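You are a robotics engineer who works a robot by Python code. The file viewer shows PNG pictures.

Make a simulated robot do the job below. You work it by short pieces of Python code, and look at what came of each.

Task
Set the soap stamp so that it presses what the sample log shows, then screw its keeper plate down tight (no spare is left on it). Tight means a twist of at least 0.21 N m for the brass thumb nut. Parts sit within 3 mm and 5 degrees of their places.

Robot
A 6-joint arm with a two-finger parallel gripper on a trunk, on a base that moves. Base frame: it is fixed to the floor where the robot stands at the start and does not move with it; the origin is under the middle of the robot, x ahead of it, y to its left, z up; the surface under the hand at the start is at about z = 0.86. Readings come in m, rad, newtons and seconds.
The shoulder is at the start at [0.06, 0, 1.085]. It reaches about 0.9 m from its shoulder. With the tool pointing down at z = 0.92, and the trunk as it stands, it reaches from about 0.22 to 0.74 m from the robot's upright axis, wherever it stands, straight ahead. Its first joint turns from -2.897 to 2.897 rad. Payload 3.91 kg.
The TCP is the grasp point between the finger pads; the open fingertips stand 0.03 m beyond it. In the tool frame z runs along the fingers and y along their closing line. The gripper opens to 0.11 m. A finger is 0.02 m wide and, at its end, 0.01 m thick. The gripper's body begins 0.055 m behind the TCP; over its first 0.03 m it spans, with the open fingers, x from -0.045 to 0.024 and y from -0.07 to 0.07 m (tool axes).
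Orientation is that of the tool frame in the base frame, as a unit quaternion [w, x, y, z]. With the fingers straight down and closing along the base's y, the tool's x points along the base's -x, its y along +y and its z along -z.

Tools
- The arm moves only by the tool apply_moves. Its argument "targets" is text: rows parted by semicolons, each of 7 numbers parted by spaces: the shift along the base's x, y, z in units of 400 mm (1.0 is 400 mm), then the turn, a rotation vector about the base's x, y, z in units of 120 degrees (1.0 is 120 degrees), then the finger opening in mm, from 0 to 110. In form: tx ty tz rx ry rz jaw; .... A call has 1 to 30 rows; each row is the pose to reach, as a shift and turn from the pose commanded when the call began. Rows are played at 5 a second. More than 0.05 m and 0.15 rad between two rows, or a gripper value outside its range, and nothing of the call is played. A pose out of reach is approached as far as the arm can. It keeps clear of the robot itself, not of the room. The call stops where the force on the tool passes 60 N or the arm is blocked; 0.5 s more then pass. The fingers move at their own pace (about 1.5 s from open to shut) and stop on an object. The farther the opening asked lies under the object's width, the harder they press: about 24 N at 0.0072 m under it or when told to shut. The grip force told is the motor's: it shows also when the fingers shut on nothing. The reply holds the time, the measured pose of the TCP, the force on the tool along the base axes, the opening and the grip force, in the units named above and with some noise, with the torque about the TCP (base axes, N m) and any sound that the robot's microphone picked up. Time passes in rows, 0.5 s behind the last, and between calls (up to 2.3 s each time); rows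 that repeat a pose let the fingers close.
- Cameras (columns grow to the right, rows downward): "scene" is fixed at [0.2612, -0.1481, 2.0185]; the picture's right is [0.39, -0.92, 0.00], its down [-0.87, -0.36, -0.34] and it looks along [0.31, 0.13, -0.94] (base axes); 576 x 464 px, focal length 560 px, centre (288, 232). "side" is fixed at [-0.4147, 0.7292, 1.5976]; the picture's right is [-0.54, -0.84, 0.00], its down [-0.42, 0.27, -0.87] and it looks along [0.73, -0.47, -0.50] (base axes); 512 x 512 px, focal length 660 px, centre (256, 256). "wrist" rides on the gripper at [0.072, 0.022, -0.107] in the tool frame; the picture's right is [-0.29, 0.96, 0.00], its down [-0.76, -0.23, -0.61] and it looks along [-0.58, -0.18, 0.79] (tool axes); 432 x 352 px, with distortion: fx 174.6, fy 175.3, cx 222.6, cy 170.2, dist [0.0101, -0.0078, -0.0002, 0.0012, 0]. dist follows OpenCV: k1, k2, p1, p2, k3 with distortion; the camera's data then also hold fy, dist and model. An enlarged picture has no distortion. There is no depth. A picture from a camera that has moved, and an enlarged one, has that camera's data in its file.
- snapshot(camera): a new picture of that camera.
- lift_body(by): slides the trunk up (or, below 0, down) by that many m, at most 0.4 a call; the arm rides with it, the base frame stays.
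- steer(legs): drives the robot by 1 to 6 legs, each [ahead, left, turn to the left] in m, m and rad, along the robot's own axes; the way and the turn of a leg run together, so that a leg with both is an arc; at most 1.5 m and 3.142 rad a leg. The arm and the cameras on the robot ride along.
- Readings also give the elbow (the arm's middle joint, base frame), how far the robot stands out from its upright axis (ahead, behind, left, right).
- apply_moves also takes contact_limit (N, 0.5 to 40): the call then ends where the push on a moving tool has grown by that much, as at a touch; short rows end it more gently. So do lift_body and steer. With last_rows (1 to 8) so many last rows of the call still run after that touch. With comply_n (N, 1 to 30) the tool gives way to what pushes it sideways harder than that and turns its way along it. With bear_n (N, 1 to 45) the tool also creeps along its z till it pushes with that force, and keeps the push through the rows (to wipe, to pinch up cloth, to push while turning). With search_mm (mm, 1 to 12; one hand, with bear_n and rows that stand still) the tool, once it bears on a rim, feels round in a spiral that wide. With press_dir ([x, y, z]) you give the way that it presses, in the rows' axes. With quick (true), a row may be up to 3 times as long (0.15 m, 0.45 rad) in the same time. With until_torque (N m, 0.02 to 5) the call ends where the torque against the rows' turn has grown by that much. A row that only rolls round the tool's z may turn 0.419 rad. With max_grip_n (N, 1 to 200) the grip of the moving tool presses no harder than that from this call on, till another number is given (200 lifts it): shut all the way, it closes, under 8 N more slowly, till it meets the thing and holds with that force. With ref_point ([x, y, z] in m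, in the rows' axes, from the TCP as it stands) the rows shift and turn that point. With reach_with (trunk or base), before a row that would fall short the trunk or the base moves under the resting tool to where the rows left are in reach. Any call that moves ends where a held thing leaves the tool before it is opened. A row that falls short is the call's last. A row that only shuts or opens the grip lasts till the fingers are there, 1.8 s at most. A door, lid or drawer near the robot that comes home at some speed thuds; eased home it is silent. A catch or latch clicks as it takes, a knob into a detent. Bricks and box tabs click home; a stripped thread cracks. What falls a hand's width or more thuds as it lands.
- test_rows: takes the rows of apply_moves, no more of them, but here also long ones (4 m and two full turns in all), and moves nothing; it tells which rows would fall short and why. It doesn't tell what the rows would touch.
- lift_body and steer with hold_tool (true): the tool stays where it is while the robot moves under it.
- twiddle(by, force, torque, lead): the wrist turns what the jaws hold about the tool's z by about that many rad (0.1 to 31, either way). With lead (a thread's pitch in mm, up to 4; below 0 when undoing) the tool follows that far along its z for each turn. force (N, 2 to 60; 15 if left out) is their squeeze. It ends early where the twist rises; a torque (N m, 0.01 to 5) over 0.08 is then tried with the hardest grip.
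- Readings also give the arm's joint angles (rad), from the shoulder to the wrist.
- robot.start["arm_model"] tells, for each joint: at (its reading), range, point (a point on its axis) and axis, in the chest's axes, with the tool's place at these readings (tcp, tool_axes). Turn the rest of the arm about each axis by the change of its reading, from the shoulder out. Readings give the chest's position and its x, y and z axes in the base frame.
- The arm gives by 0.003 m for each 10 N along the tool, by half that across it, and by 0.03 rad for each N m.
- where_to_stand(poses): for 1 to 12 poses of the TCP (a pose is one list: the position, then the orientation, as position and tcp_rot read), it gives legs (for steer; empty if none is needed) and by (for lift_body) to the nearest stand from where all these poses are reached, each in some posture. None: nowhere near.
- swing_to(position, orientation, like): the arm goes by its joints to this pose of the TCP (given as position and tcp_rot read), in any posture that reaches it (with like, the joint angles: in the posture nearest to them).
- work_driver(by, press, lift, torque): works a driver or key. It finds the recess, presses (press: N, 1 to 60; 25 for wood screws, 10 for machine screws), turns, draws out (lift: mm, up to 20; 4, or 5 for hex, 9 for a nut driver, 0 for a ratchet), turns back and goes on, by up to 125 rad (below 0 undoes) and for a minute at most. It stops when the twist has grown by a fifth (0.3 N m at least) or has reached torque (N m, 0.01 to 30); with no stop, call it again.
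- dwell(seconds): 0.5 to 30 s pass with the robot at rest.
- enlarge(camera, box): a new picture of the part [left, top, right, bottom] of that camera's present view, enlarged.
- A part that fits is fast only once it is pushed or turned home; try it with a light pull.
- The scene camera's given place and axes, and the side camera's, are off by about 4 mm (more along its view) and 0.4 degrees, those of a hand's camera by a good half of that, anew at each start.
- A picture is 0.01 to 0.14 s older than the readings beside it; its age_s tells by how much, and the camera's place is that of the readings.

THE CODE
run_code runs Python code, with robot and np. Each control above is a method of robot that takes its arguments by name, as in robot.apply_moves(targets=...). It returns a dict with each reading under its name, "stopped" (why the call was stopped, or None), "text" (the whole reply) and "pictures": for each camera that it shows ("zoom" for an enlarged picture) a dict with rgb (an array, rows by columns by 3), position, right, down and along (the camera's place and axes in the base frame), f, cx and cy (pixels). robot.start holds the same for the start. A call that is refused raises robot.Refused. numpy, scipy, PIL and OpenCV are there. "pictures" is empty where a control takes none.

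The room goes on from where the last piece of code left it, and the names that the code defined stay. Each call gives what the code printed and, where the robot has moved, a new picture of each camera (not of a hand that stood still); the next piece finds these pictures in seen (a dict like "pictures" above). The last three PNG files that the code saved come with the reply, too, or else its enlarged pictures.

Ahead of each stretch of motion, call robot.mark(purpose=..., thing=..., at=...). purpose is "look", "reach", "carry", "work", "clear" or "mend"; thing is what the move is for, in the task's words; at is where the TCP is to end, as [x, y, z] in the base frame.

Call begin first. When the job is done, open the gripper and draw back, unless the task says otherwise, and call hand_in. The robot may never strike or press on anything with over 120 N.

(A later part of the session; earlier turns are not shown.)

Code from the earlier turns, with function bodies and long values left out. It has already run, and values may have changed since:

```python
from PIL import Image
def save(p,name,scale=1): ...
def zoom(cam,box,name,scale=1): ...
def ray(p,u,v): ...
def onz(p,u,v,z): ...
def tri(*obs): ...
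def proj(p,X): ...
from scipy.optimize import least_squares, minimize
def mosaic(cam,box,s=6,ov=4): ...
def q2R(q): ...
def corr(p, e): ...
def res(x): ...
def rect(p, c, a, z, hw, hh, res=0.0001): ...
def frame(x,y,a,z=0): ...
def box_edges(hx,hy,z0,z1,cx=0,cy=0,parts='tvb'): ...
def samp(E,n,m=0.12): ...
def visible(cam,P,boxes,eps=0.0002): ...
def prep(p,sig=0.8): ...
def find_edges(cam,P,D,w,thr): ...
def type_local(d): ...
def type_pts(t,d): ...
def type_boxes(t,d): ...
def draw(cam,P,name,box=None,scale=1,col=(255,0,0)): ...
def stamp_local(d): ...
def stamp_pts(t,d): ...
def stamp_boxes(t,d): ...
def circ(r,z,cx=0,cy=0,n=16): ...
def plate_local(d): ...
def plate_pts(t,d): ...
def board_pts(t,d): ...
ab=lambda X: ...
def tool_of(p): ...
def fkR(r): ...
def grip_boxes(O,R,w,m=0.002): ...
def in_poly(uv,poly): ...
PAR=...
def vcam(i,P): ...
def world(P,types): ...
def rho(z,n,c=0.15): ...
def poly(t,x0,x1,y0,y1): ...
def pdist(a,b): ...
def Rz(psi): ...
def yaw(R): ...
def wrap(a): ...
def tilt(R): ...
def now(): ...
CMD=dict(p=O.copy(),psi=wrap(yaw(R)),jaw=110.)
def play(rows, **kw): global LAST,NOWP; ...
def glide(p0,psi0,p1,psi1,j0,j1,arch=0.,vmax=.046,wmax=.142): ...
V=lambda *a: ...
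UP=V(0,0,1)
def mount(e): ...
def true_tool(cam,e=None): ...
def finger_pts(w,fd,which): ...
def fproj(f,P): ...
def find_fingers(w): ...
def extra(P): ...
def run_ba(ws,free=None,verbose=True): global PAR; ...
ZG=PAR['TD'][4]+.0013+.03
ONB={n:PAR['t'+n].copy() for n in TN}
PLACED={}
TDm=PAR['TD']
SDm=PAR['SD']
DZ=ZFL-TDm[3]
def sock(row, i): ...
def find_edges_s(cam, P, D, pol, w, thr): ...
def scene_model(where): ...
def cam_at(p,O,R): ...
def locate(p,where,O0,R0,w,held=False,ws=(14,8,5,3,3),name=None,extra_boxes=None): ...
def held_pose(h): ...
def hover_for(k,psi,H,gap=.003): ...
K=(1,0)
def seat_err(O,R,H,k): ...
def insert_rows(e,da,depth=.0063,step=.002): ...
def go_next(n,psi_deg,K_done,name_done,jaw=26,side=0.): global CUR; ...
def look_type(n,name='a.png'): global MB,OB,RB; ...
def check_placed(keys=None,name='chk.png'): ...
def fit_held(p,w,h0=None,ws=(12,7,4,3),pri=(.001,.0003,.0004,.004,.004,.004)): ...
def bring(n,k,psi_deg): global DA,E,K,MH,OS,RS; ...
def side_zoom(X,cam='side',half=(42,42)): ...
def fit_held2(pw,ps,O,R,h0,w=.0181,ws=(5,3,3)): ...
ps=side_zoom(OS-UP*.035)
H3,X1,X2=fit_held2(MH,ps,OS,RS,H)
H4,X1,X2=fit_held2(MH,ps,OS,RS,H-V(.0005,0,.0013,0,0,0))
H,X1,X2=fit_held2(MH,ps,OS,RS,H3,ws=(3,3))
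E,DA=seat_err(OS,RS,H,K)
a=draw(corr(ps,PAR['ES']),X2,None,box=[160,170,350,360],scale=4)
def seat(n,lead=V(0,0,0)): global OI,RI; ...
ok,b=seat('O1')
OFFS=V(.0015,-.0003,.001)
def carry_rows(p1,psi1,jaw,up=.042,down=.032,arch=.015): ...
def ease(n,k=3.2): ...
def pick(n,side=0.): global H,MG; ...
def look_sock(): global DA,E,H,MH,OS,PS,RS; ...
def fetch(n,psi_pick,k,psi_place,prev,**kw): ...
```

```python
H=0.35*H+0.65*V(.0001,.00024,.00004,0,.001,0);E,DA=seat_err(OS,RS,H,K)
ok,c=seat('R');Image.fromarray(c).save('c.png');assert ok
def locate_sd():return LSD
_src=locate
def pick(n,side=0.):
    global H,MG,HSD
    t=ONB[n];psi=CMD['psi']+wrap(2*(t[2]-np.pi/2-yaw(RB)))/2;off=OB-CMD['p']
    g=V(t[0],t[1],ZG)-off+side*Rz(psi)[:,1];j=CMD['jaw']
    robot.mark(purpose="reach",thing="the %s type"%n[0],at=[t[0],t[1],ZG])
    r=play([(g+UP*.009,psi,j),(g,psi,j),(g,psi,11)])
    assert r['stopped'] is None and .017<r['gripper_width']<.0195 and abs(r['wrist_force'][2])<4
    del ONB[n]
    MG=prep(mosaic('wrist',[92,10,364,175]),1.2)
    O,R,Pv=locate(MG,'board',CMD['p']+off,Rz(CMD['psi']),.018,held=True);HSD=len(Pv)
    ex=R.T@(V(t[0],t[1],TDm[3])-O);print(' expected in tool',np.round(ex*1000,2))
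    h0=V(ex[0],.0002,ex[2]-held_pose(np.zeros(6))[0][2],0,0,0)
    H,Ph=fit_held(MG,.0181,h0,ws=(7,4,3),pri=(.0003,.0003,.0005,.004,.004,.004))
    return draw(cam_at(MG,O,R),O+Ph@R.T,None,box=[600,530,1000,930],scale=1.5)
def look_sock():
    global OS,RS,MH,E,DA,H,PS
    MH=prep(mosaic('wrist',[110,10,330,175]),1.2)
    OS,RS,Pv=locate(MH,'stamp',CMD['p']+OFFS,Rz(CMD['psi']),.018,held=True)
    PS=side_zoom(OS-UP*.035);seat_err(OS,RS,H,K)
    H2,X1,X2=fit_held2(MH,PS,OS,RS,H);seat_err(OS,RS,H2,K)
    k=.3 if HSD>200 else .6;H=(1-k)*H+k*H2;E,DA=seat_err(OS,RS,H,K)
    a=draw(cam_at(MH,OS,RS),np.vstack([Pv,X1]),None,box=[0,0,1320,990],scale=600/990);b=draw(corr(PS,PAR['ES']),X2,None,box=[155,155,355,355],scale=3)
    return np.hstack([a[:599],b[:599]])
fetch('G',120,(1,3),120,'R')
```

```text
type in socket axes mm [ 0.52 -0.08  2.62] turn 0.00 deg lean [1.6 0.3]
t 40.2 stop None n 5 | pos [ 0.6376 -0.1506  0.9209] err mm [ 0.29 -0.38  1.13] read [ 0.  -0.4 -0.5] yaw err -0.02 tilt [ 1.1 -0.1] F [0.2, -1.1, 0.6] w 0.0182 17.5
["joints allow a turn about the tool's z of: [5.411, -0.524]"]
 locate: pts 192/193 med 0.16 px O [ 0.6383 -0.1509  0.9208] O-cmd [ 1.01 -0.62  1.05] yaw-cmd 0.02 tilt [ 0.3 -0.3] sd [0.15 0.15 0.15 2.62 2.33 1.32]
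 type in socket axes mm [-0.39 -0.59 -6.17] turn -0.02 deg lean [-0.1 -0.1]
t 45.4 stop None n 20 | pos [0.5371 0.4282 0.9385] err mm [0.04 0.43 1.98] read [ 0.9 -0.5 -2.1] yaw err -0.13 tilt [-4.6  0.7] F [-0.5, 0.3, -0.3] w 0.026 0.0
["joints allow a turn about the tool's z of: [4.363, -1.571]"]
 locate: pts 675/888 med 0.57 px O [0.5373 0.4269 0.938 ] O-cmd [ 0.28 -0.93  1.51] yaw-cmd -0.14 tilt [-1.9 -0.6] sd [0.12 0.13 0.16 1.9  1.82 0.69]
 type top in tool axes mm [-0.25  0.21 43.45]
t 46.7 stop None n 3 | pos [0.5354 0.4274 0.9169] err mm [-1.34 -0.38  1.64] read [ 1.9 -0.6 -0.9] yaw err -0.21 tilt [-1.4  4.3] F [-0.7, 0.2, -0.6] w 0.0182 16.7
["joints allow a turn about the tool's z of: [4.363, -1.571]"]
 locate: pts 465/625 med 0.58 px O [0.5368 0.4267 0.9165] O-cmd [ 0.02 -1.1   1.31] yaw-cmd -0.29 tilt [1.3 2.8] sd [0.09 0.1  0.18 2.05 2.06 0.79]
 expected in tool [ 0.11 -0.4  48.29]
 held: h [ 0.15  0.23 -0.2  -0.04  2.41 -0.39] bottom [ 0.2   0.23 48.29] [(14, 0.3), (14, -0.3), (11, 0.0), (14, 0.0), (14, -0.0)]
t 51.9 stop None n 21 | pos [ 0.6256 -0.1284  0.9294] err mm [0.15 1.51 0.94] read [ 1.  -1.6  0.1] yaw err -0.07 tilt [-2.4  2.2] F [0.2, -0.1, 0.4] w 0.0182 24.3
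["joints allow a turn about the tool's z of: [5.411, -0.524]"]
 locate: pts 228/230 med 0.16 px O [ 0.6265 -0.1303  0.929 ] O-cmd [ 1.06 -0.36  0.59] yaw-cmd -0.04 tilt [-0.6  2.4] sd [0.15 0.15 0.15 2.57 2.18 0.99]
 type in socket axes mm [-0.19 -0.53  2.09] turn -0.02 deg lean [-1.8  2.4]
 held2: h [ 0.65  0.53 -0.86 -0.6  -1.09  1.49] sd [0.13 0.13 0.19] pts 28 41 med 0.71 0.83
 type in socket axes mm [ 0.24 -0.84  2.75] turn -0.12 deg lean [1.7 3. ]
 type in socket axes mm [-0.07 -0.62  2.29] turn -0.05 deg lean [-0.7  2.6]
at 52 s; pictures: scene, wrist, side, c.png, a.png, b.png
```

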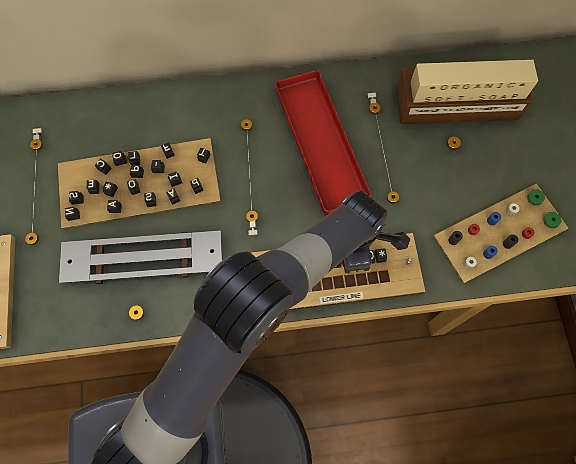

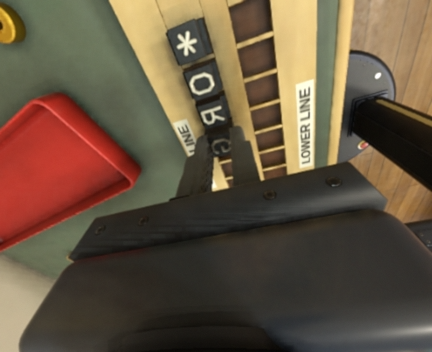

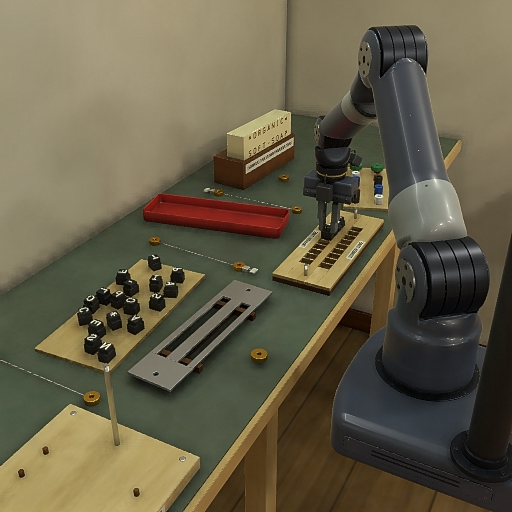

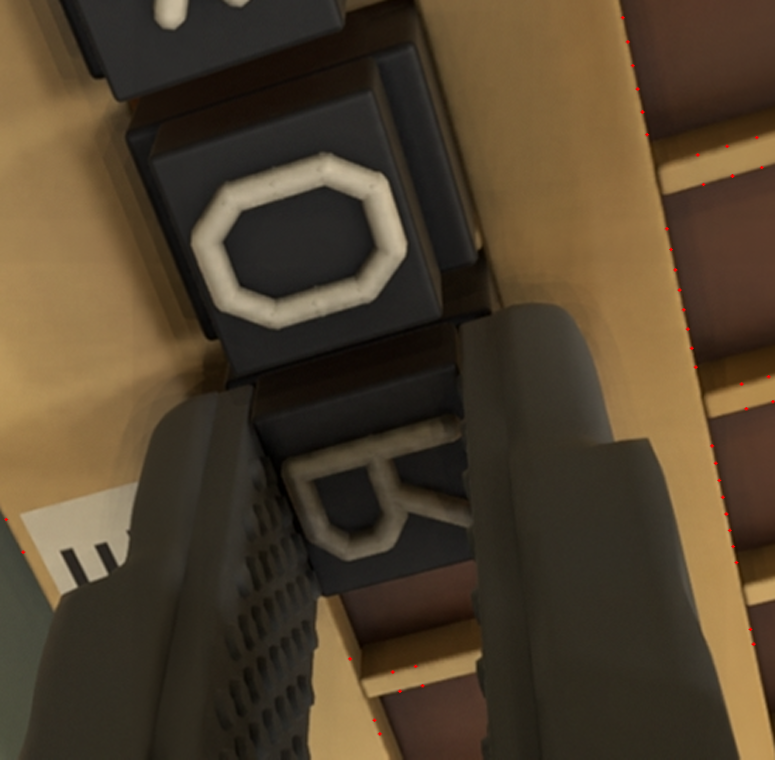

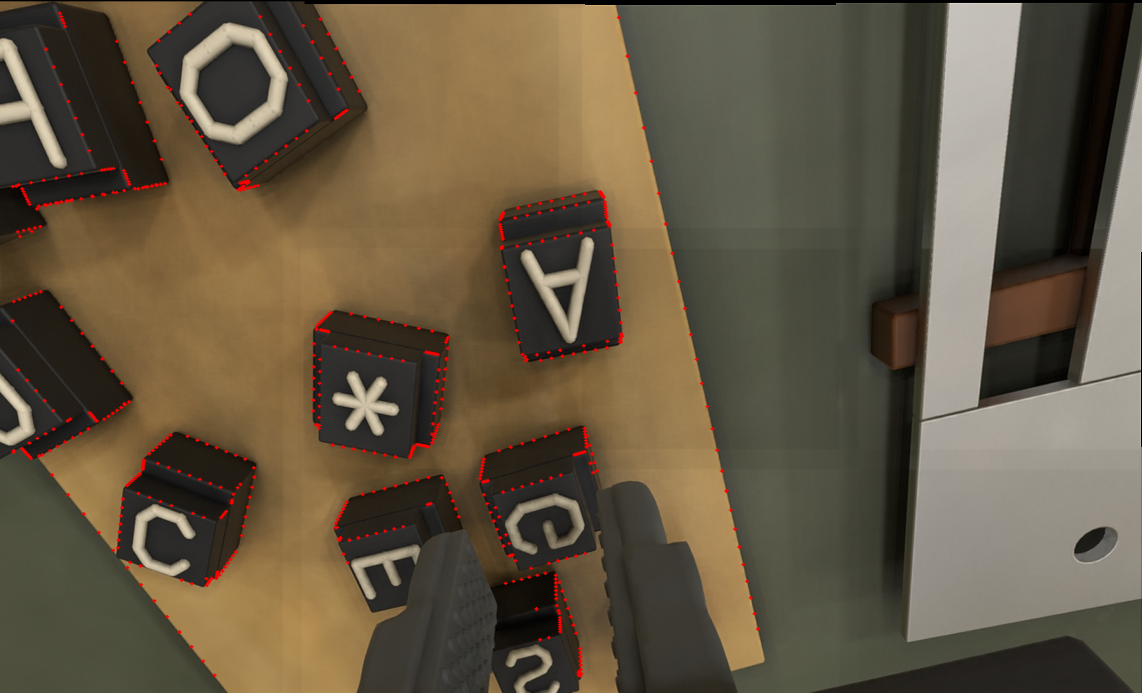

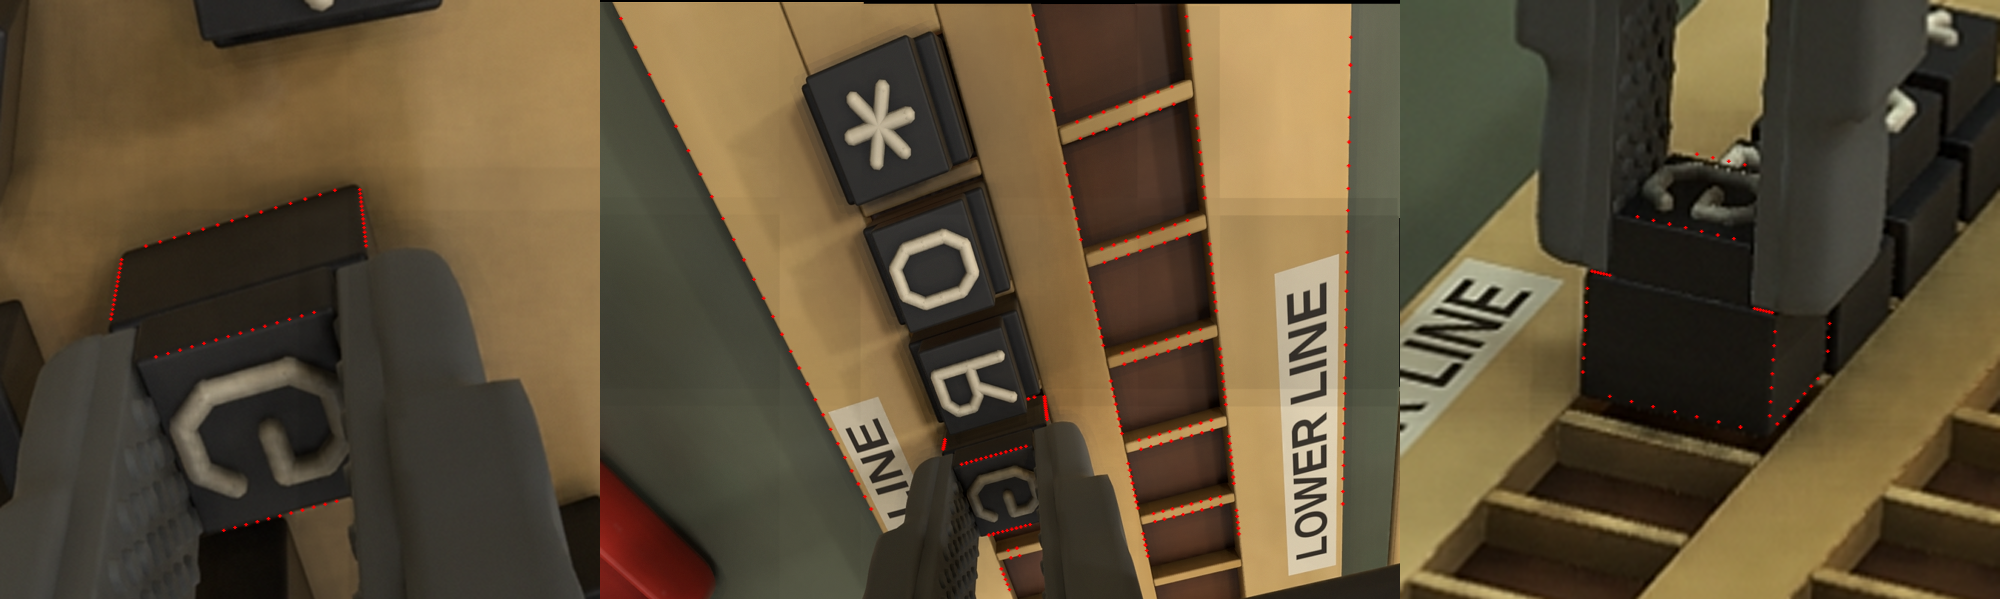

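```python
OFFLOG=[V(1.07,-.58,1.75),V(1.53,-.35,1.75),V(2.18,-.57,.04),V(1.55,-.23,.46),V(1.77,-.72,.92),V(1.01,-.62,1.05)]
def seat(n):
    global OI,RI,OFFS
    off=OS-CMD['p'];OFFLOG.append(off*1000);m=np.mean(OFFLOG[-8:],0)/1000
    lead=(m-off)*V(.6,.6,.2)
    assert np.abs(E[:2]).max()<.0018 and .0005<E[2]<.005 and abs(DA)<.02
    robot.mark(purpose="carry",thing="the %s type"%n[0],at=list(OS-E-UP*.0063))
    r=play(insert_rows(E+lead,DA*.7),contact_limit=4)
    mm=prep(mosaic('wrist',[110,10,330,175]),1.2)
    if r['stopped'] is not None:print(r['text'])
    OI,RI,Pv=locate(mm,'stamp',CMD['p']+off if r['stopped'] is None else NOWP[0],Rz(CMD['psi']),.018,held=True)
    e,da=seat_err(OI,RI,H,K)
    ok=r['stopped'] is None and e[2]<-.0052 and abs(r['wrist_force'][2])<4.5
    if ok:OFFLOG.append((OI-CMD['p'])*1000);OFFS=np.mean(OFFLOG[-8:],0)/1000
    draw(cam_at(mm,OI,RI),Pv,'c.png',box=[400,500,900,990],scale=1.2)
    return ok
def look_sock():
    global OS,RS,MH,E,DA,H,PS
    MH=prep(mosaic('wrist',[110,10,330,175]),1.2)
    OS,RS,Pv=locate(MH,'stamp',CMD['p']+OFFS,Rz(CMD['psi']),.018,held=True)
    PS=side_zoom(OS-UP*.035)
    H2,X1,X2=fit_held2(MH,PS,OS,RS,H);seat_err(OS,RS,H2,K)
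    k=.1 if HSD>200 else .5;H=(1-k)*H+k*H2;E,DA=seat_err(OS,RS,H,K)
    a=draw(cam_at(MH,OS,RS),np.vstack([Pv,X1]),None,box=[0,0,1320,990],scale=600/990);b=draw(corr(PS,PAR['ES']),X2,None,box=[155,155,355,355],scale=3)
    return np.hstack([a[:599],b[:599]])
OFFB=V(.0002,-.0009,.0008)
assert seat('G')
fetch('A1',24,(1,4),-60,'G')
```

```text
t 53.2 stop None n 5 | pos [ 0.6271 -0.1312  0.9197] err mm [ 1.38 -1.62 -0.06] read [1.  1.1 2.2] yaw err -0.15 tilt [-1.6  1.3] F [-0.2, 0.1, 0.3] w 0.0182 23.9
["joints allow a turn about the tool's z of: [5.411, -0.524]"]
 locate: pts 217/220 med 0.15 px O [ 0.6275 -0.1303  0.9207] O-cmd [ 1.77 -0.78  0.95] yaw-cmd -0.07 tilt [-0.2  3.2] sd [0.14 0.13 0.14 2.51 2.1  1.06]
 type in socket axes mm [ 0.49  0.22 -6.01] turn -0.05 deg lean [0.1 3. ]
t 58.4 stop None n 19 | pos [0.5453 0.3819 0.9371] err mm [ 1.21 -0.08  0.92] read [ 1.2 -0.4  0.7] yaw err 0.18 tilt [-0.9  2.3] F [0.4, 0.7, 0.4] w 0.0259 0.1
["joints allow a turn about the tool's z of: [2.618, -3.142]"]
 locate: pts 515/671 med 0.35 px O [0.5452 0.3809 0.9373] O-cmd [ 1.16 -1.05  1.07] yaw-cmd 0.20 tilt [ 1.  -0.5] sd [0.14 0.12 0.1  1.33 2.13 0.62]
 type top in tool axes mm [ 0.86  0.49 42.71]
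t 59.7 stop None n 3 | pos [0.5421 0.3812 0.9182] err mm [-1.07 -0.94  2.49] read [ 1.5  0.7 -1.6] yaw err -0.17 tilt [-3.6  1.5] F [-0.4, 0.1, 0.9] w 0.0179 16.9
["joints allow a turn about the tool's z of: [2.618, -3.142]"]
 locate: pts 301/398 med 0.36 px O [0.5433 0.3816 0.9168] O-cmd [ 0.14 -0.52  1.14] yaw-cmd -0.10 tilt [-1.   0.5] sd [0.13 0.14 0.15 1.68 2.37 0.86]
 expected in tool [-0.78 -0.85 48.56]
 held: h [-0.88  0.29  0.03 -0.82  1.91  0.6 ] bottom [-0.84  0.31 48.52] [(14, 0.0), (14, -2.9), (10, 0.8), (14, -0.1), (14, 0.0)]
t 64.8 stop None n 20 | pos [ 0.6141 -0.1103  0.9299] err mm [ 1.45 -1.67  1.17] read [ 0.2  1.4 -0.6] yaw err -0.13 tilt [-4.6  3.3] F [-0.9, -0.5, -0.5] w 0.0179 17.1
["joints allow a turn about the tool's z of: [2.269, -3.665]"]
 locate: pts 294/300 med 0.39 px O [ 0.6138 -0.1099  0.93  ] O-cmd [ 1.15 -1.29  1.25] yaw-cmd -0.08 tilt [-2.9  1. ] sd [0.19 0.17 0.21 2.89 3.22 1.01]
 held2: h [-0.64  0.24 -0.02  0.07  1.28  0.42] sd [0.17 0.11 0.26] pts 45 47 med 0.27 1.11
 type in socket axes mm [ 0.36 -0.87  2.87] turn -0.10 deg lean [-0.7  2.3]
 type in socket axes mm [ 0.57 -0.8   2.82] turn -0.11 deg lean [-0.1  1.5]
at 65 s; pictures: scene, wrist, side, c.png, a.png, b.png
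```

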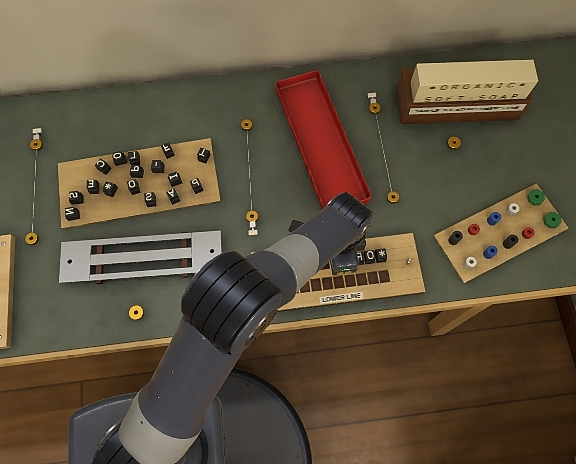

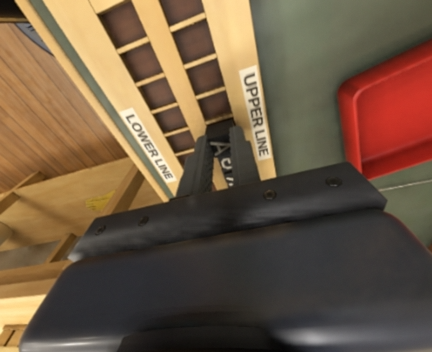

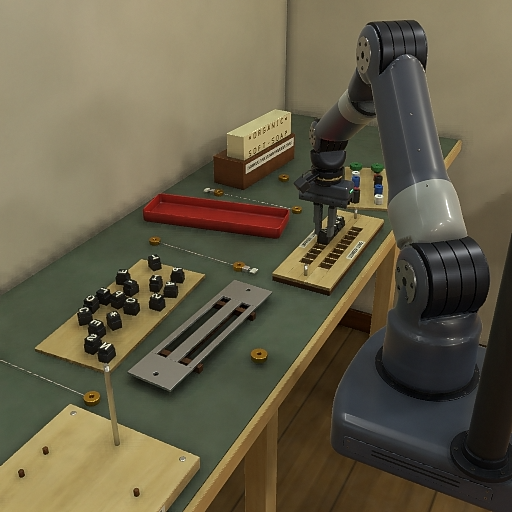

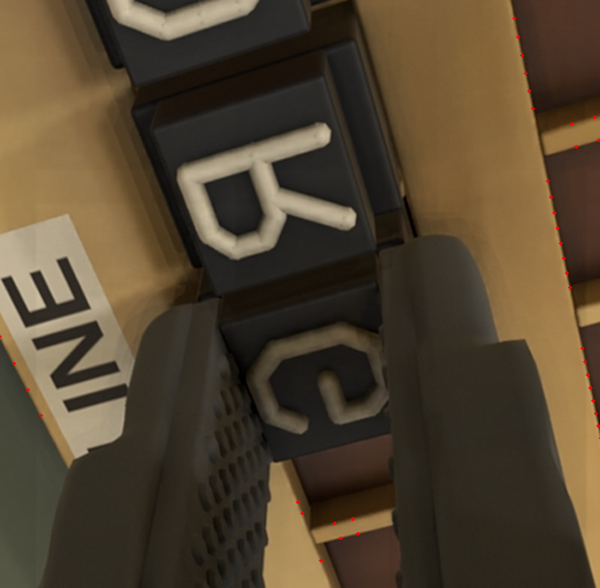

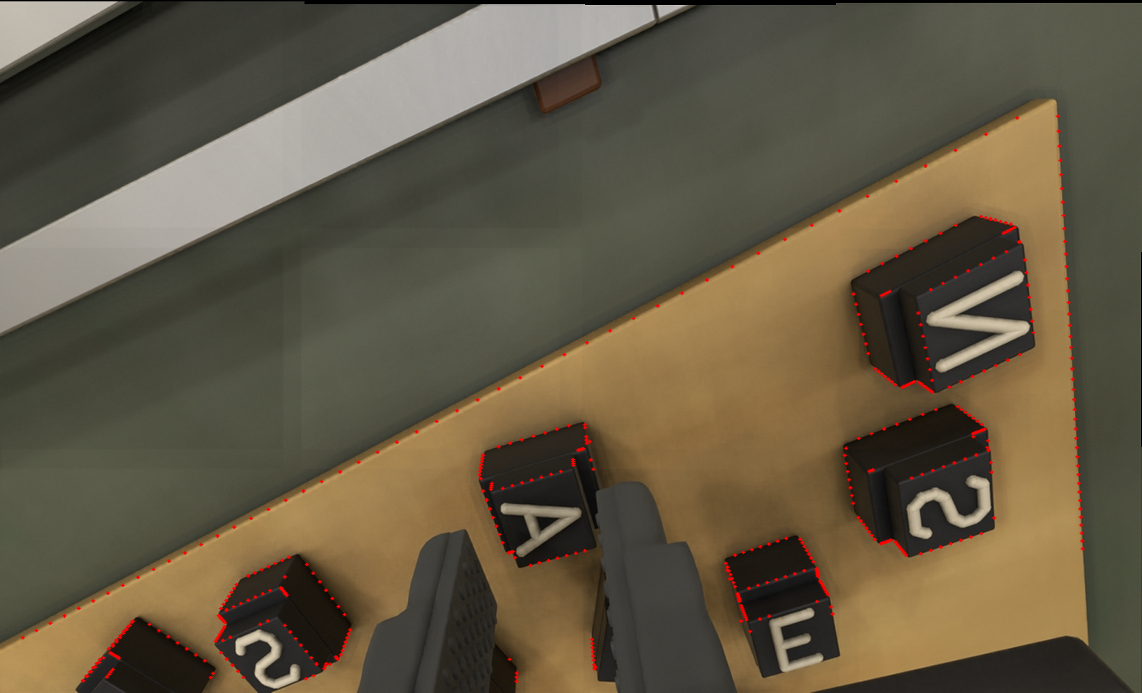

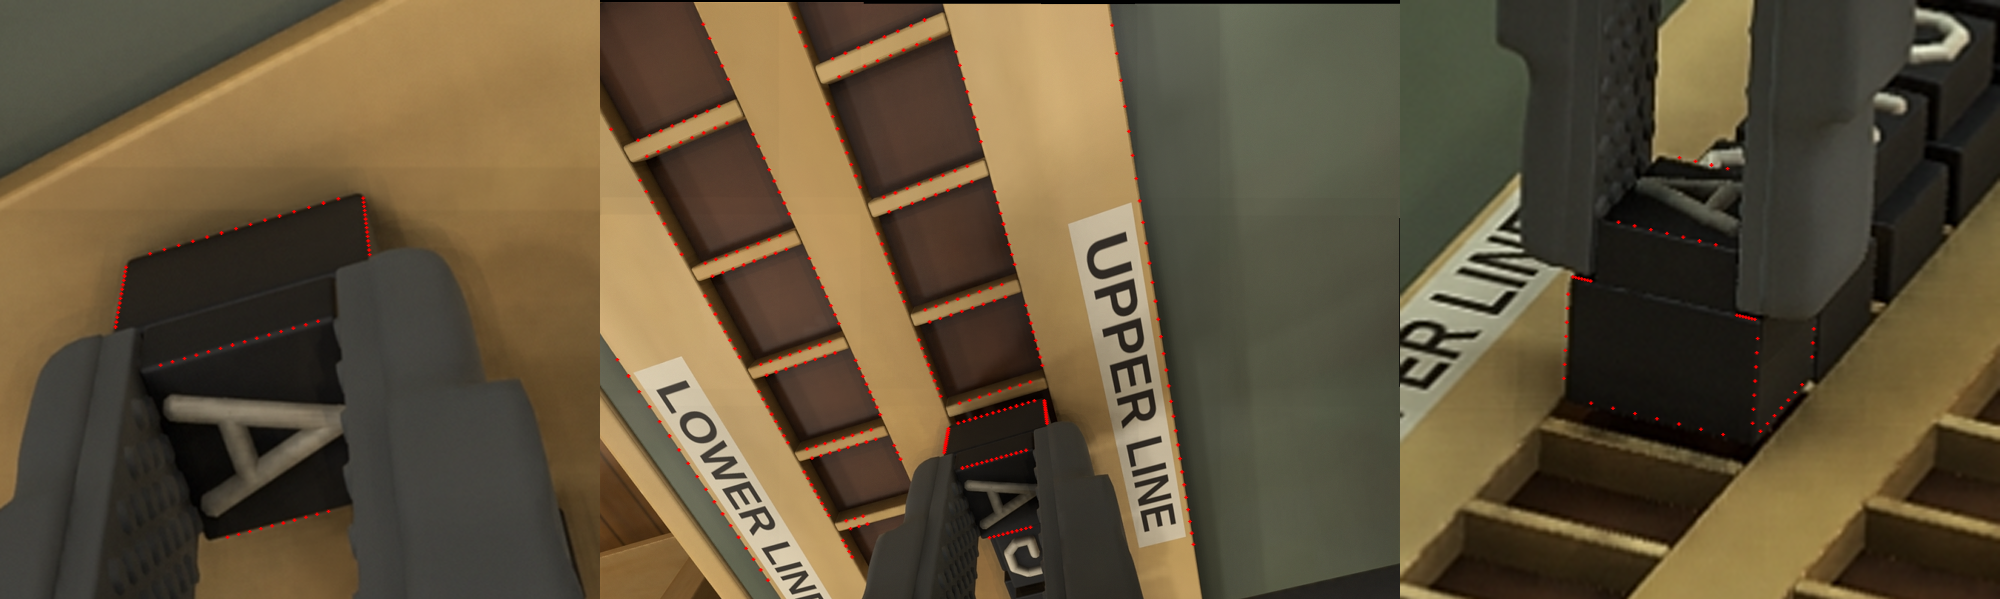

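```python
def pick(n,side=0.):
    global H,MG,HSD
    t=ONB[n];psi=CMD['psi']+.6*wrap(2*(t[2]-np.pi/2-yaw(RB)))/2;off=OB-CMD['p'];off=off+(OFFB-off)*V(.5,.5,.2)
    g=V(t[0],t[1],ZG)-off+side*Rz(psi)[:,1];j=CMD['jaw']
    robot.mark(purpose="reach",thing="the %s type"%n[0],at=[t[0],t[1],ZG])
    r=play([(g+UP*.009,psi,j),(g,psi,j),(g,psi,11)])
    assert r['stopped'] is None and .017<r['gripper_width']<.0195 and abs(r['wrist_force'][2])<4
    del ONB[n]
    MG=prep(mosaic('wrist',[92,10,364,175]),1.2)
    O,R,Pv=locate(MG,'board',CMD['p']+off,Rz(CMD['psi']),.018,held=True);HSD=len(Pv)
    ex=R.T@(V(t[0],t[1],TDm[3])-O);print(' expected in tool',np.round(ex*1000,2))
    h0=V(ex[0],.0002,ex[2]-held_pose(np.zeros(6))[0][2],0,0,0)
    H,Ph=fit_held(MG,.0181,h0,ws=(7,4,3),pri=(.0003,.0003,.0005,.004,.004,.004))
    return draw(cam_at(MG,O,R),O+Ph@R.T,None,box=[600,530,1000,930],scale=1.5)
assert seat('A1')
fetch('N',35,(1,5),-60,'A1')
```

```text
t 66.0 stop stopped in row 4: the force on the tool changed by as much as was asked; the commanded pose now lies on the row's line, as far along as the tool got n 5 | pos [ 0.613  -0.1083  0.9272] err mm [ 0.15 -0.21  7.55] read [ 1.   0.7 -0.6] yaw err -0.2 tilt [-5.2  3.4] F [-1.1, -0.7, -0.8] w 0.0179 16.9
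["joints allow a turn about the tool's z of: [2.269, -3.665]", "stopped in row 4: the force on the tool changed by as much as was asked; the commanded pose now lies on the row's line, as far along as the tool got"]
time_s: 66.0
position: [0.614, -0.1076, 0.9266]
tcp_rot: [0.0, 0.5, 0.866, -0.003]
wrist_force: [-1.1, -0.7, -0.8]
ft_torque: [0.0, -0.02, 0.02]
gripper_width: 0.0179
finger_force: 16.9
joint angles: [0.836, 0.82, 0.0, 1.386, -0.007, 0.935, 0.735]
elbow: [0.3733, -0.0296, 1.3558]
joints allow a turn about the tool's z of: [2.269, -3.665]
trunk travel left (down, up): [-0.525, 0.065]
robot x, y, heading: [0.0854, 0.0187, 0.513]
stands out: [0.453, 0.296, 0.296, 0.428]
chest position: [0.0889, 0.0178, 1.0852]
chest axes: [[0.8685, 0.4957, -0.0006], [-0.4957, 0.8685, 0.0005], [0.0008, -0.0001, 1.0]]
stopped in row 4: the force on the tool changed by as much as was asked; the commanded pose now lies on the row's line, as far along as the tool got
 locate: pts 286/292 med 0.43 px O [ 0.6142 -0.1085  0.9262] O-cmd [ 1.39 -0.34  6.5 ] yaw-cmd -0.14 tilt [-3.2  0.9] sd [0.18 0.16 0.22 2.87 3.31 1.02]
 type in socket axes mm [-0.45  0.3  -0.98] turn -0.10 deg lean [-0.5  1.6]
Traceback (most recent call last):
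  File "code32", line 16, in <module>
    assert seat('A1')
           ~~~~^^^^^^
AssertionError
at 66 s; pictures: scene, wrist, side, c.png
```

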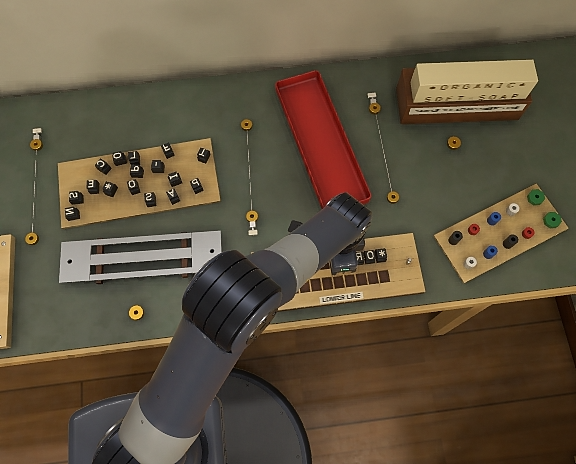

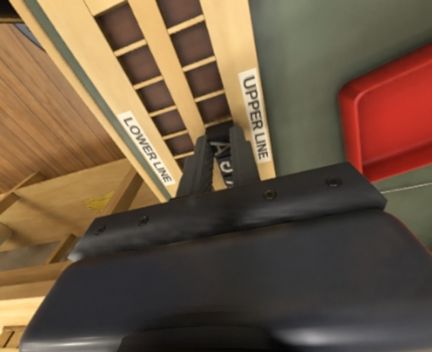

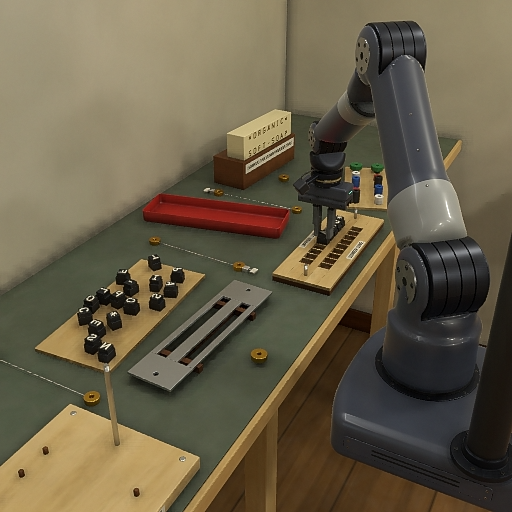

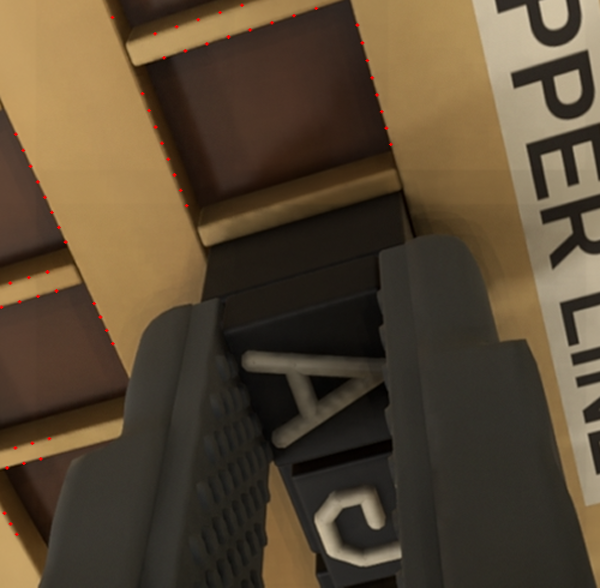

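```python
def resume(n):
    global OS,RS,E,DA,OI,RI,H
    mm=prep(mosaic('wrist',[110,10,330,175]),1.2)
    OS,RS,Pv=locate(mm,'stamp',OI,RI,.018,held=True,ws=(4,3))
    CMD['p'][2]=OS[2]-OFFS[2]
    ps=side_zoom(OS-UP*.035);H2,X1,X2=fit_held2(mm,ps,OS,RS,H);print(' was',np.round(H*1000,2))
    E,DA=seat_err(OS,RS,H,K)
    draw(corr(ps,PAR['ES']),X2,'b.png',box=[155,155,355,355],scale=3)
    return H2
def finish(n,k=.7):
    global OI,RI
    off=OS-CMD['p'];robot.mark(purpose="carry",thing="the %s type"%n[0],at=list(OS-E-UP*.0063))
    r=play(insert_rows(E*V(k,k,1),0),contact_limit=5)
    mm=prep(mosaic('wrist',[110,10,330,175]),1.2)
    OI,RI,Pv=locate(mm,'stamp',CMD['p']+off if r['stopped'] is None else NOWP[0],Rz(CMD['psi']),.018,held=True)
    e,da=seat_err(OI,RI,H,K);draw(cam_at(mm,OI,RI),Pv,'c.png',box=[400,500,900,990],scale=1.2)
    return r['stopped'] is None and e[2]<-.0052 and abs(r['wrist_force'][2])<4.5
H2=resume('A1')
assert np.abs(H2-H)[:3].max()<.0007
print(finish('A1'))
```

```text
locate: pts 286/292 med 0.39 px O [ 0.6143 -0.1084  0.9261] O-cmd [ 1.43 -0.27  6.48] yaw-cmd -0.15 tilt [-4.6  1.7] sd [0.17 0.15 0.22 2.82 3.23 1.02]
 held2: h [-0.72  0.13 -0.39  0.48  0.18  0.7 ] sd [0.16 0.11 0.27] pts 45 53 med 0.43 1.28
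 was [-0.86  0.28  0.02 -0.73  1.85  0.58]
 type in socket axes mm [-0.45  0.29 -1.  ] turn -0.10 deg lean [-1.3  3.1]
t 67.0 stop None n 3 | pos [ 0.613  -0.1105  0.9218] err mm [ 0.15 -1.99  1.85] read [ 1.8  2.6 -0.1] yaw err -0.18 tilt [-3.8  1. ] F [0.4, 0.9, 0.0] w 0.0179 17.3
["joints allow a turn about the tool's z of: [2.269, -3.665]"]
 locate: pts 283/285 med 0.44 px O [ 0.614  -0.1091  0.9217] O-cmd [ 1.24 -0.61  1.78] yaw-cmd -0.15 tilt [-2.4  1.4] sd [0.16 0.14 0.21 2.84 3.26 1.03]
 type in socket axes mm [-0.01 -0.18 -5.46] turn -0.11 deg lean [0.5 1.6]
True
at 67 s; pictures: scene, wrist, side, b.png, c.png
```

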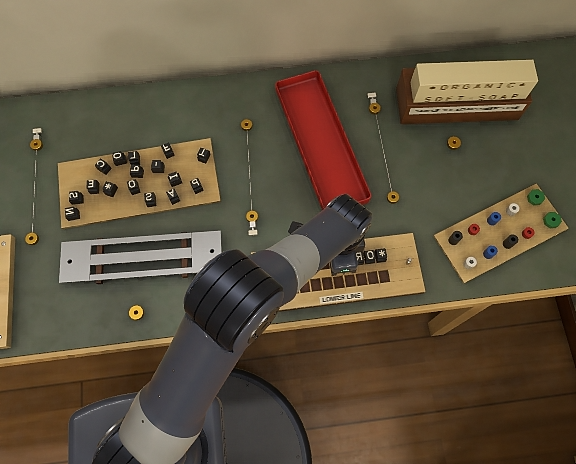

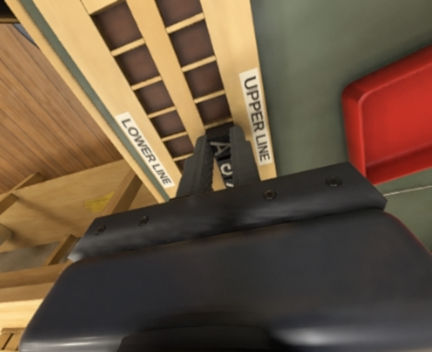

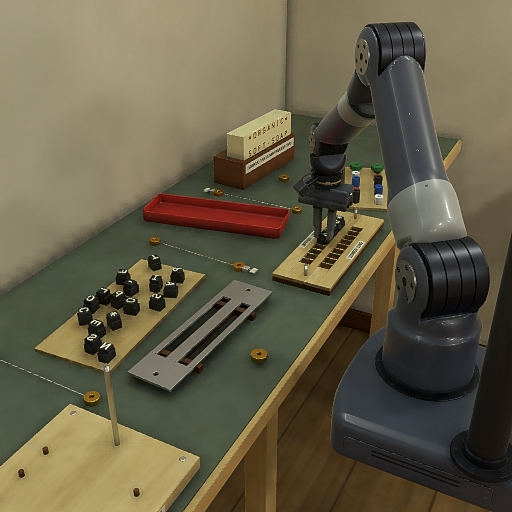

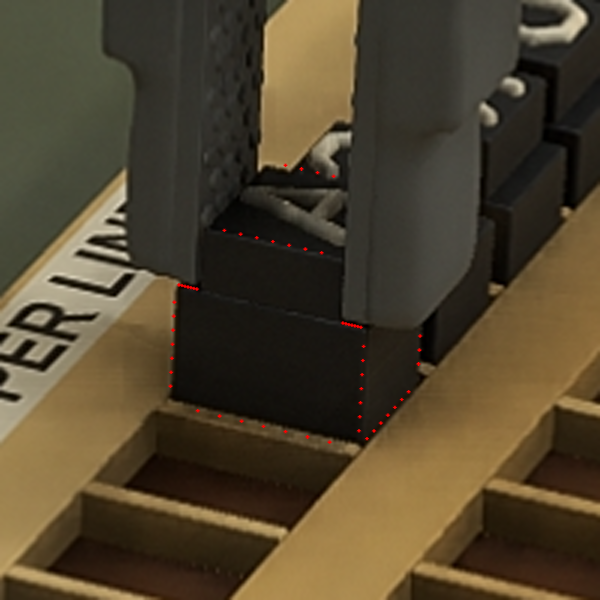

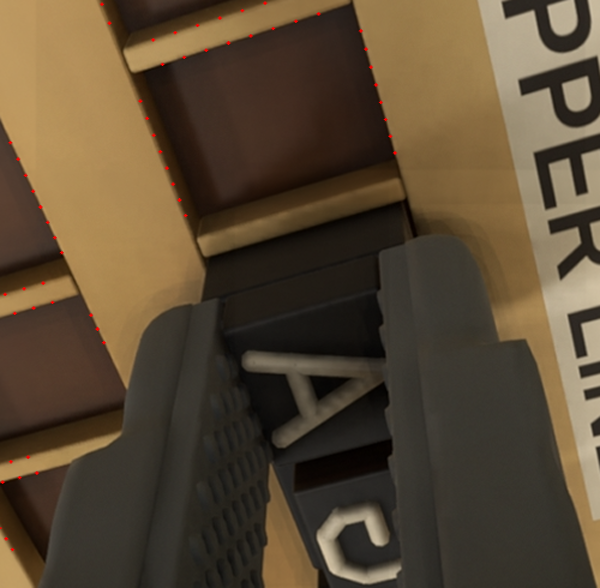

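```python
fetch('N',35,(1,5),-60,'A1')
```

```text
t 72.3 stop None n 19 | pos [0.4948 0.4562 0.9364] err mm [ 0.75 -1.85  0.22] read [0.4 0.8 0.4] yaw err 0.02 tilt [2.6 0.6] F [0.3, 0.0, 0.1] w 0.0263 0.0
["joints allow a turn about the tool's z of: [2.618, -3.142]"]
 locate: pts 186/259 med 0.35 px O [0.4941 0.4565 0.9369] O-cmd [ 0.12 -1.52  0.74] yaw-cmd 0.04 tilt [2.3 0.6] sd [0.21 0.21 0.34 2.68 3.11 1.5 ]
 type top in tool axes mm [-0.39  0.37 42.38]
t 73.5 stop None n 3 | pos [0.4948 0.4565 0.9167] err mm [ 0.78 -1.9   0.72] read [-0.1  1.7  0.2] yaw err 0.11 tilt [0.6 4.4] F [0.5, 0.9, -0.5] w 0.0185 16.5
["joints allow a turn about the tool's z of: [2.618, -3.142]"]
 locate: pts 52/57 med 0.13 px O [0.494  0.4569 0.9172] O-cmd [-0.01 -1.46  1.21] yaw-cmd -0.03 tilt [0.2 0.1] sd [0.29 0.27 0.67 3.86 3.94 1.98]
 expected in tool [-0.28  0.1  48.95]
 held: h [-0.38  0.2  -0.08 -0.06  4.26  0.55] bottom [-0.29  0.2  48.41] [(14, 0.9), (14, -1.4), (11, -0.5), (14, -0.2), (14, 0.3)]
t 78.9 stop None n 21 | pos [ 0.6011 -0.0892  0.9303] err mm [ 0.15 -0.92  1.68] read [ 3.   1.2 -1.5] yaw err -0.02 tilt [1.7 4.9] F [-0.5, 0.8, -0.5] w 0.0182 23.9
["joints allow a turn about the tool's z of: [2.269, -3.665]"]
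 locate: pts 272/274 med 0.34 px O [ 0.6023 -0.0893  0.9297] O-cmd [ 1.35 -1.05  1.09] yaw-cmd 0.03 tilt [-0.2  1.4] sd [0.18 0.16 0.22 2.8  3.17 1.09]
 held2: h [-0.23  0.18 -0.1   0.04  2.83  0.42] sd [0.2  0.12 0.31] pts 42 52 med 0.64 1.12
 type in socket axes mm [ 0.24 -0.47  2.67] turn 0.00 deg lean [3.3 1.3]
 type in socket axes mm [ 0.3  -0.46  2.66] turn -0.00 deg lean [4.  1.3]
at 79 s; pictures: scene, wrist, side, a.png, b.png
```

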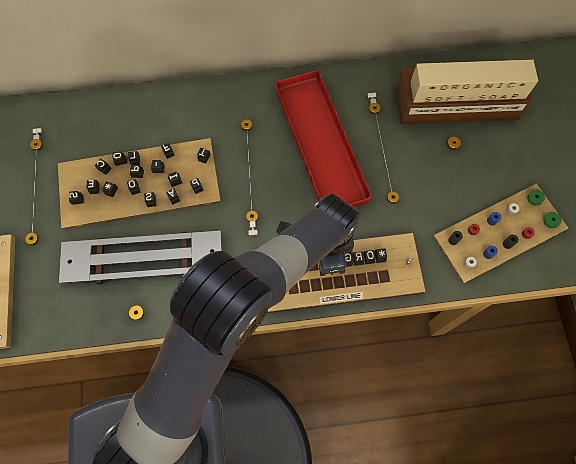

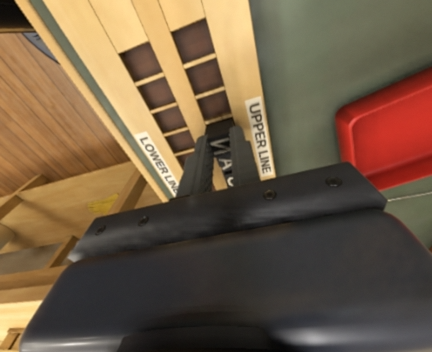

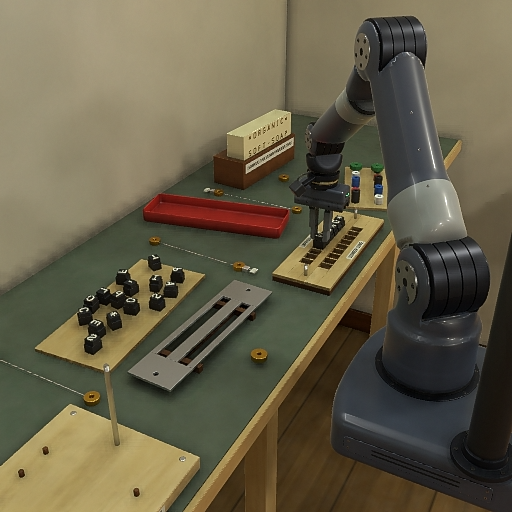

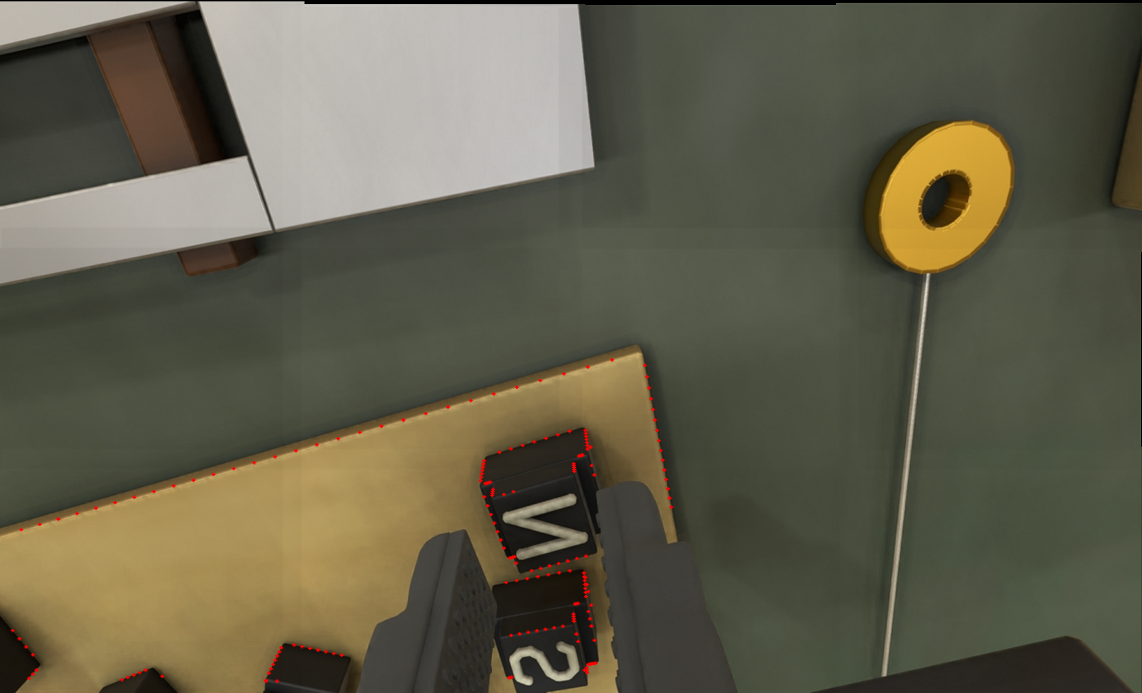

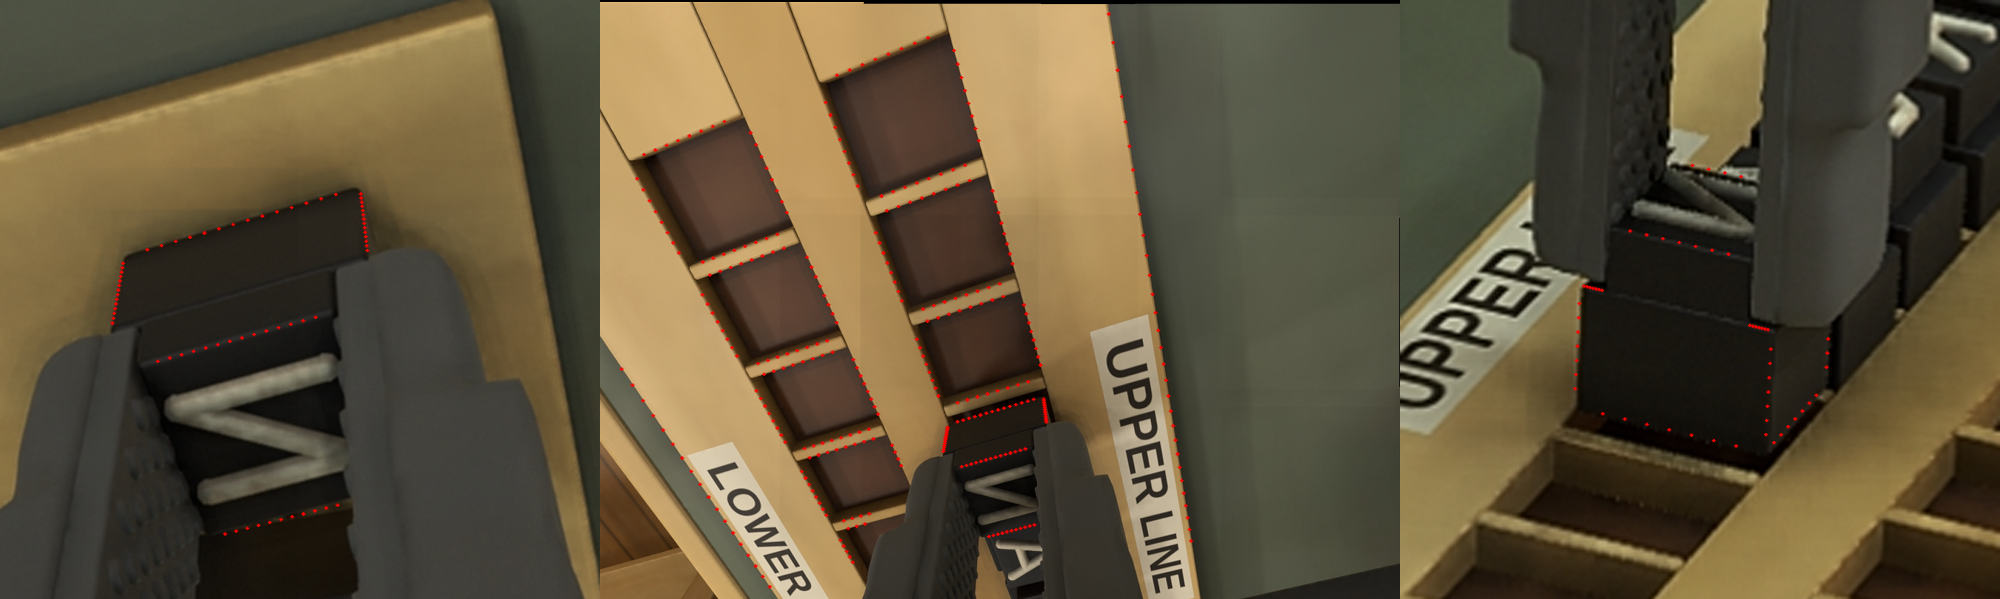

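```python
def seat(n):
    global OI,RI,OFFS
    off=OS-CMD['p'];OFFLOG.append(off*1000);m=np.mean(OFFLOG[-6:],0)/1000
    lead=(m-off)*V(.6,.6,.2)
    assert np.abs(E[:2]).max()<.0018 and .0005<E[2]<.005 and abs(DA)<.02
    robot.mark(purpose="carry",thing="the %s type"%n[0],at=list(OS-E-UP*.0063))
    r=play(insert_rows(E+lead,DA*.7),contact_limit=6)
    mm=prep(mosaic('wrist',[110,10,330,175]),1.2)
    OI,RI,Pv=locate(mm,'stamp',CMD['p']+off if r['stopped'] is None else NOWP[0],Rz(CMD['psi']),.018,held=True)
    e,da=seat_err(OI,RI,H,K)
    ok=r['stopped'] is None and e[2]<-.0052 and abs(r['wrist_force'][2])<4.5
    if ok:OFFLOG.append((OI-CMD['p'])*1000);OFFS=np.mean(OFFLOG[-6:],0)/1000
    draw(cam_at(mm,OI,RI),Pv,'c.png',box=[400,500,900,990],scale=1.2)
    return ok
assert seat('N')
fetch('I',45,(1,6),-60,'N')
```

```text
t 80.2 stop None n 5 | pos [ 0.6006 -0.089   0.9215] err mm [-0.61 -1.11  1.85] read [2.2 1.4 0.2] yaw err -0.0 tilt [3.1 2.5] F [0.6, 1.0, -0.1] w 0.0182 24.1
["joints allow a turn about the tool's z of: [2.269, -3.665]"]
 locate: pts 268/270 med 0.38 px O [ 0.6022 -0.0888  0.9217] O-cmd [ 0.92 -0.9   2.  ] yaw-cmd 0.01 tilt [0.5 0.9] sd [0.16 0.14 0.21 2.77 3.09 1.1 ]
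 type in socket axes mm [-0.23 -0.34 -5.37] turn -0.01 deg lean [4.4 0.5]
t 85.4 stop None n 20 | pos [0.6574 0.2876 0.9368] err mm [ 2.98 -1.68  0.57] read [-1.   1.5  0.4] yaw err -0.15 tilt [-3.7  4.5] F [0.2, 0.3, 0.9] w 0.026 0.1
["joints allow a turn about the tool's z of: [3.316, -2.618]"]
 locate: pts 669/830 med 0.65 px O [0.656  0.2881 0.9374] O-cmd [ 1.59 -1.08  1.21] yaw-cmd -0.10 tilt [-1.4  0.7] sd [0.1  0.1  0.1  1.51 1.81 0.59]
 type top in tool axes mm [ 0.79  1.14 42.85]
t 86.7 stop None n 3 | pos [0.6552 0.2874 0.9174] err mm [ 1.49 -1.91  1.79] read [ 0.6 -0.1 -1.5] yaw err -0.29 tilt [-0.4 -1.7] F [-0.6, 0.1, 0.5] w 0.018 17.2
["joints allow a turn about the tool's z of: [3.316, -2.618]"]
 locate: pts 487/589 med 0.68 px O [0.6547 0.2872 0.9164] O-cmd [ 1.   -2.17  0.82] yaw-cmd -0.16 tilt [-0.2 -4.3] sd [0.07 0.07 0.09 1.44 1.74 0.65]
 expected in tool [-0.63  1.05 48.18]
 held: h [-0.65  0.23 -0.28 -0.26  2.99  0.39] bottom [-0.58  0.23 48.21] [(14, 0.2), (14, -3.0), (10, 0.7), (14, -0.1), (14, 0.0)]
t 92.1 stop None n 22 | pos [ 0.59   -0.0676  0.9292] err mm [ 0.89 -0.66  1.01] read [0.7 0.1 0.1] yaw err 0.19 tilt [-0.8  3.3] F [0.0, 0.0, 0.4] w 0.018 17.1
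["joints allow a turn about the tool's z of: [2.094, -3.665]"]
 locate: pts 199/202 med 0.41 px O [ 0.5903 -0.0675  0.9293] O-cmd [ 1.24 -0.62  1.13] yaw-cmd 0.15 tilt [-1.6  1.8] sd [0.2  0.18 0.26 3.31 3.47 1.43]
 held2: h [-0.47  0.23 -0.49 -0.08  1.84  0.66] sd [0.17 0.11 0.3 ] pts 49 52 med 0.37 1.05
 type in socket axes mm [-0.3   0.01  2.68] turn 0.11 deg lean [1.4 2.3]
 type in socket axes mm [-0.17  0.02  2.49] turn 0.13 deg lean [2.4 2.2]
at 92 s; pictures: scene, wrist, side, c.png, a.png, b.png
```

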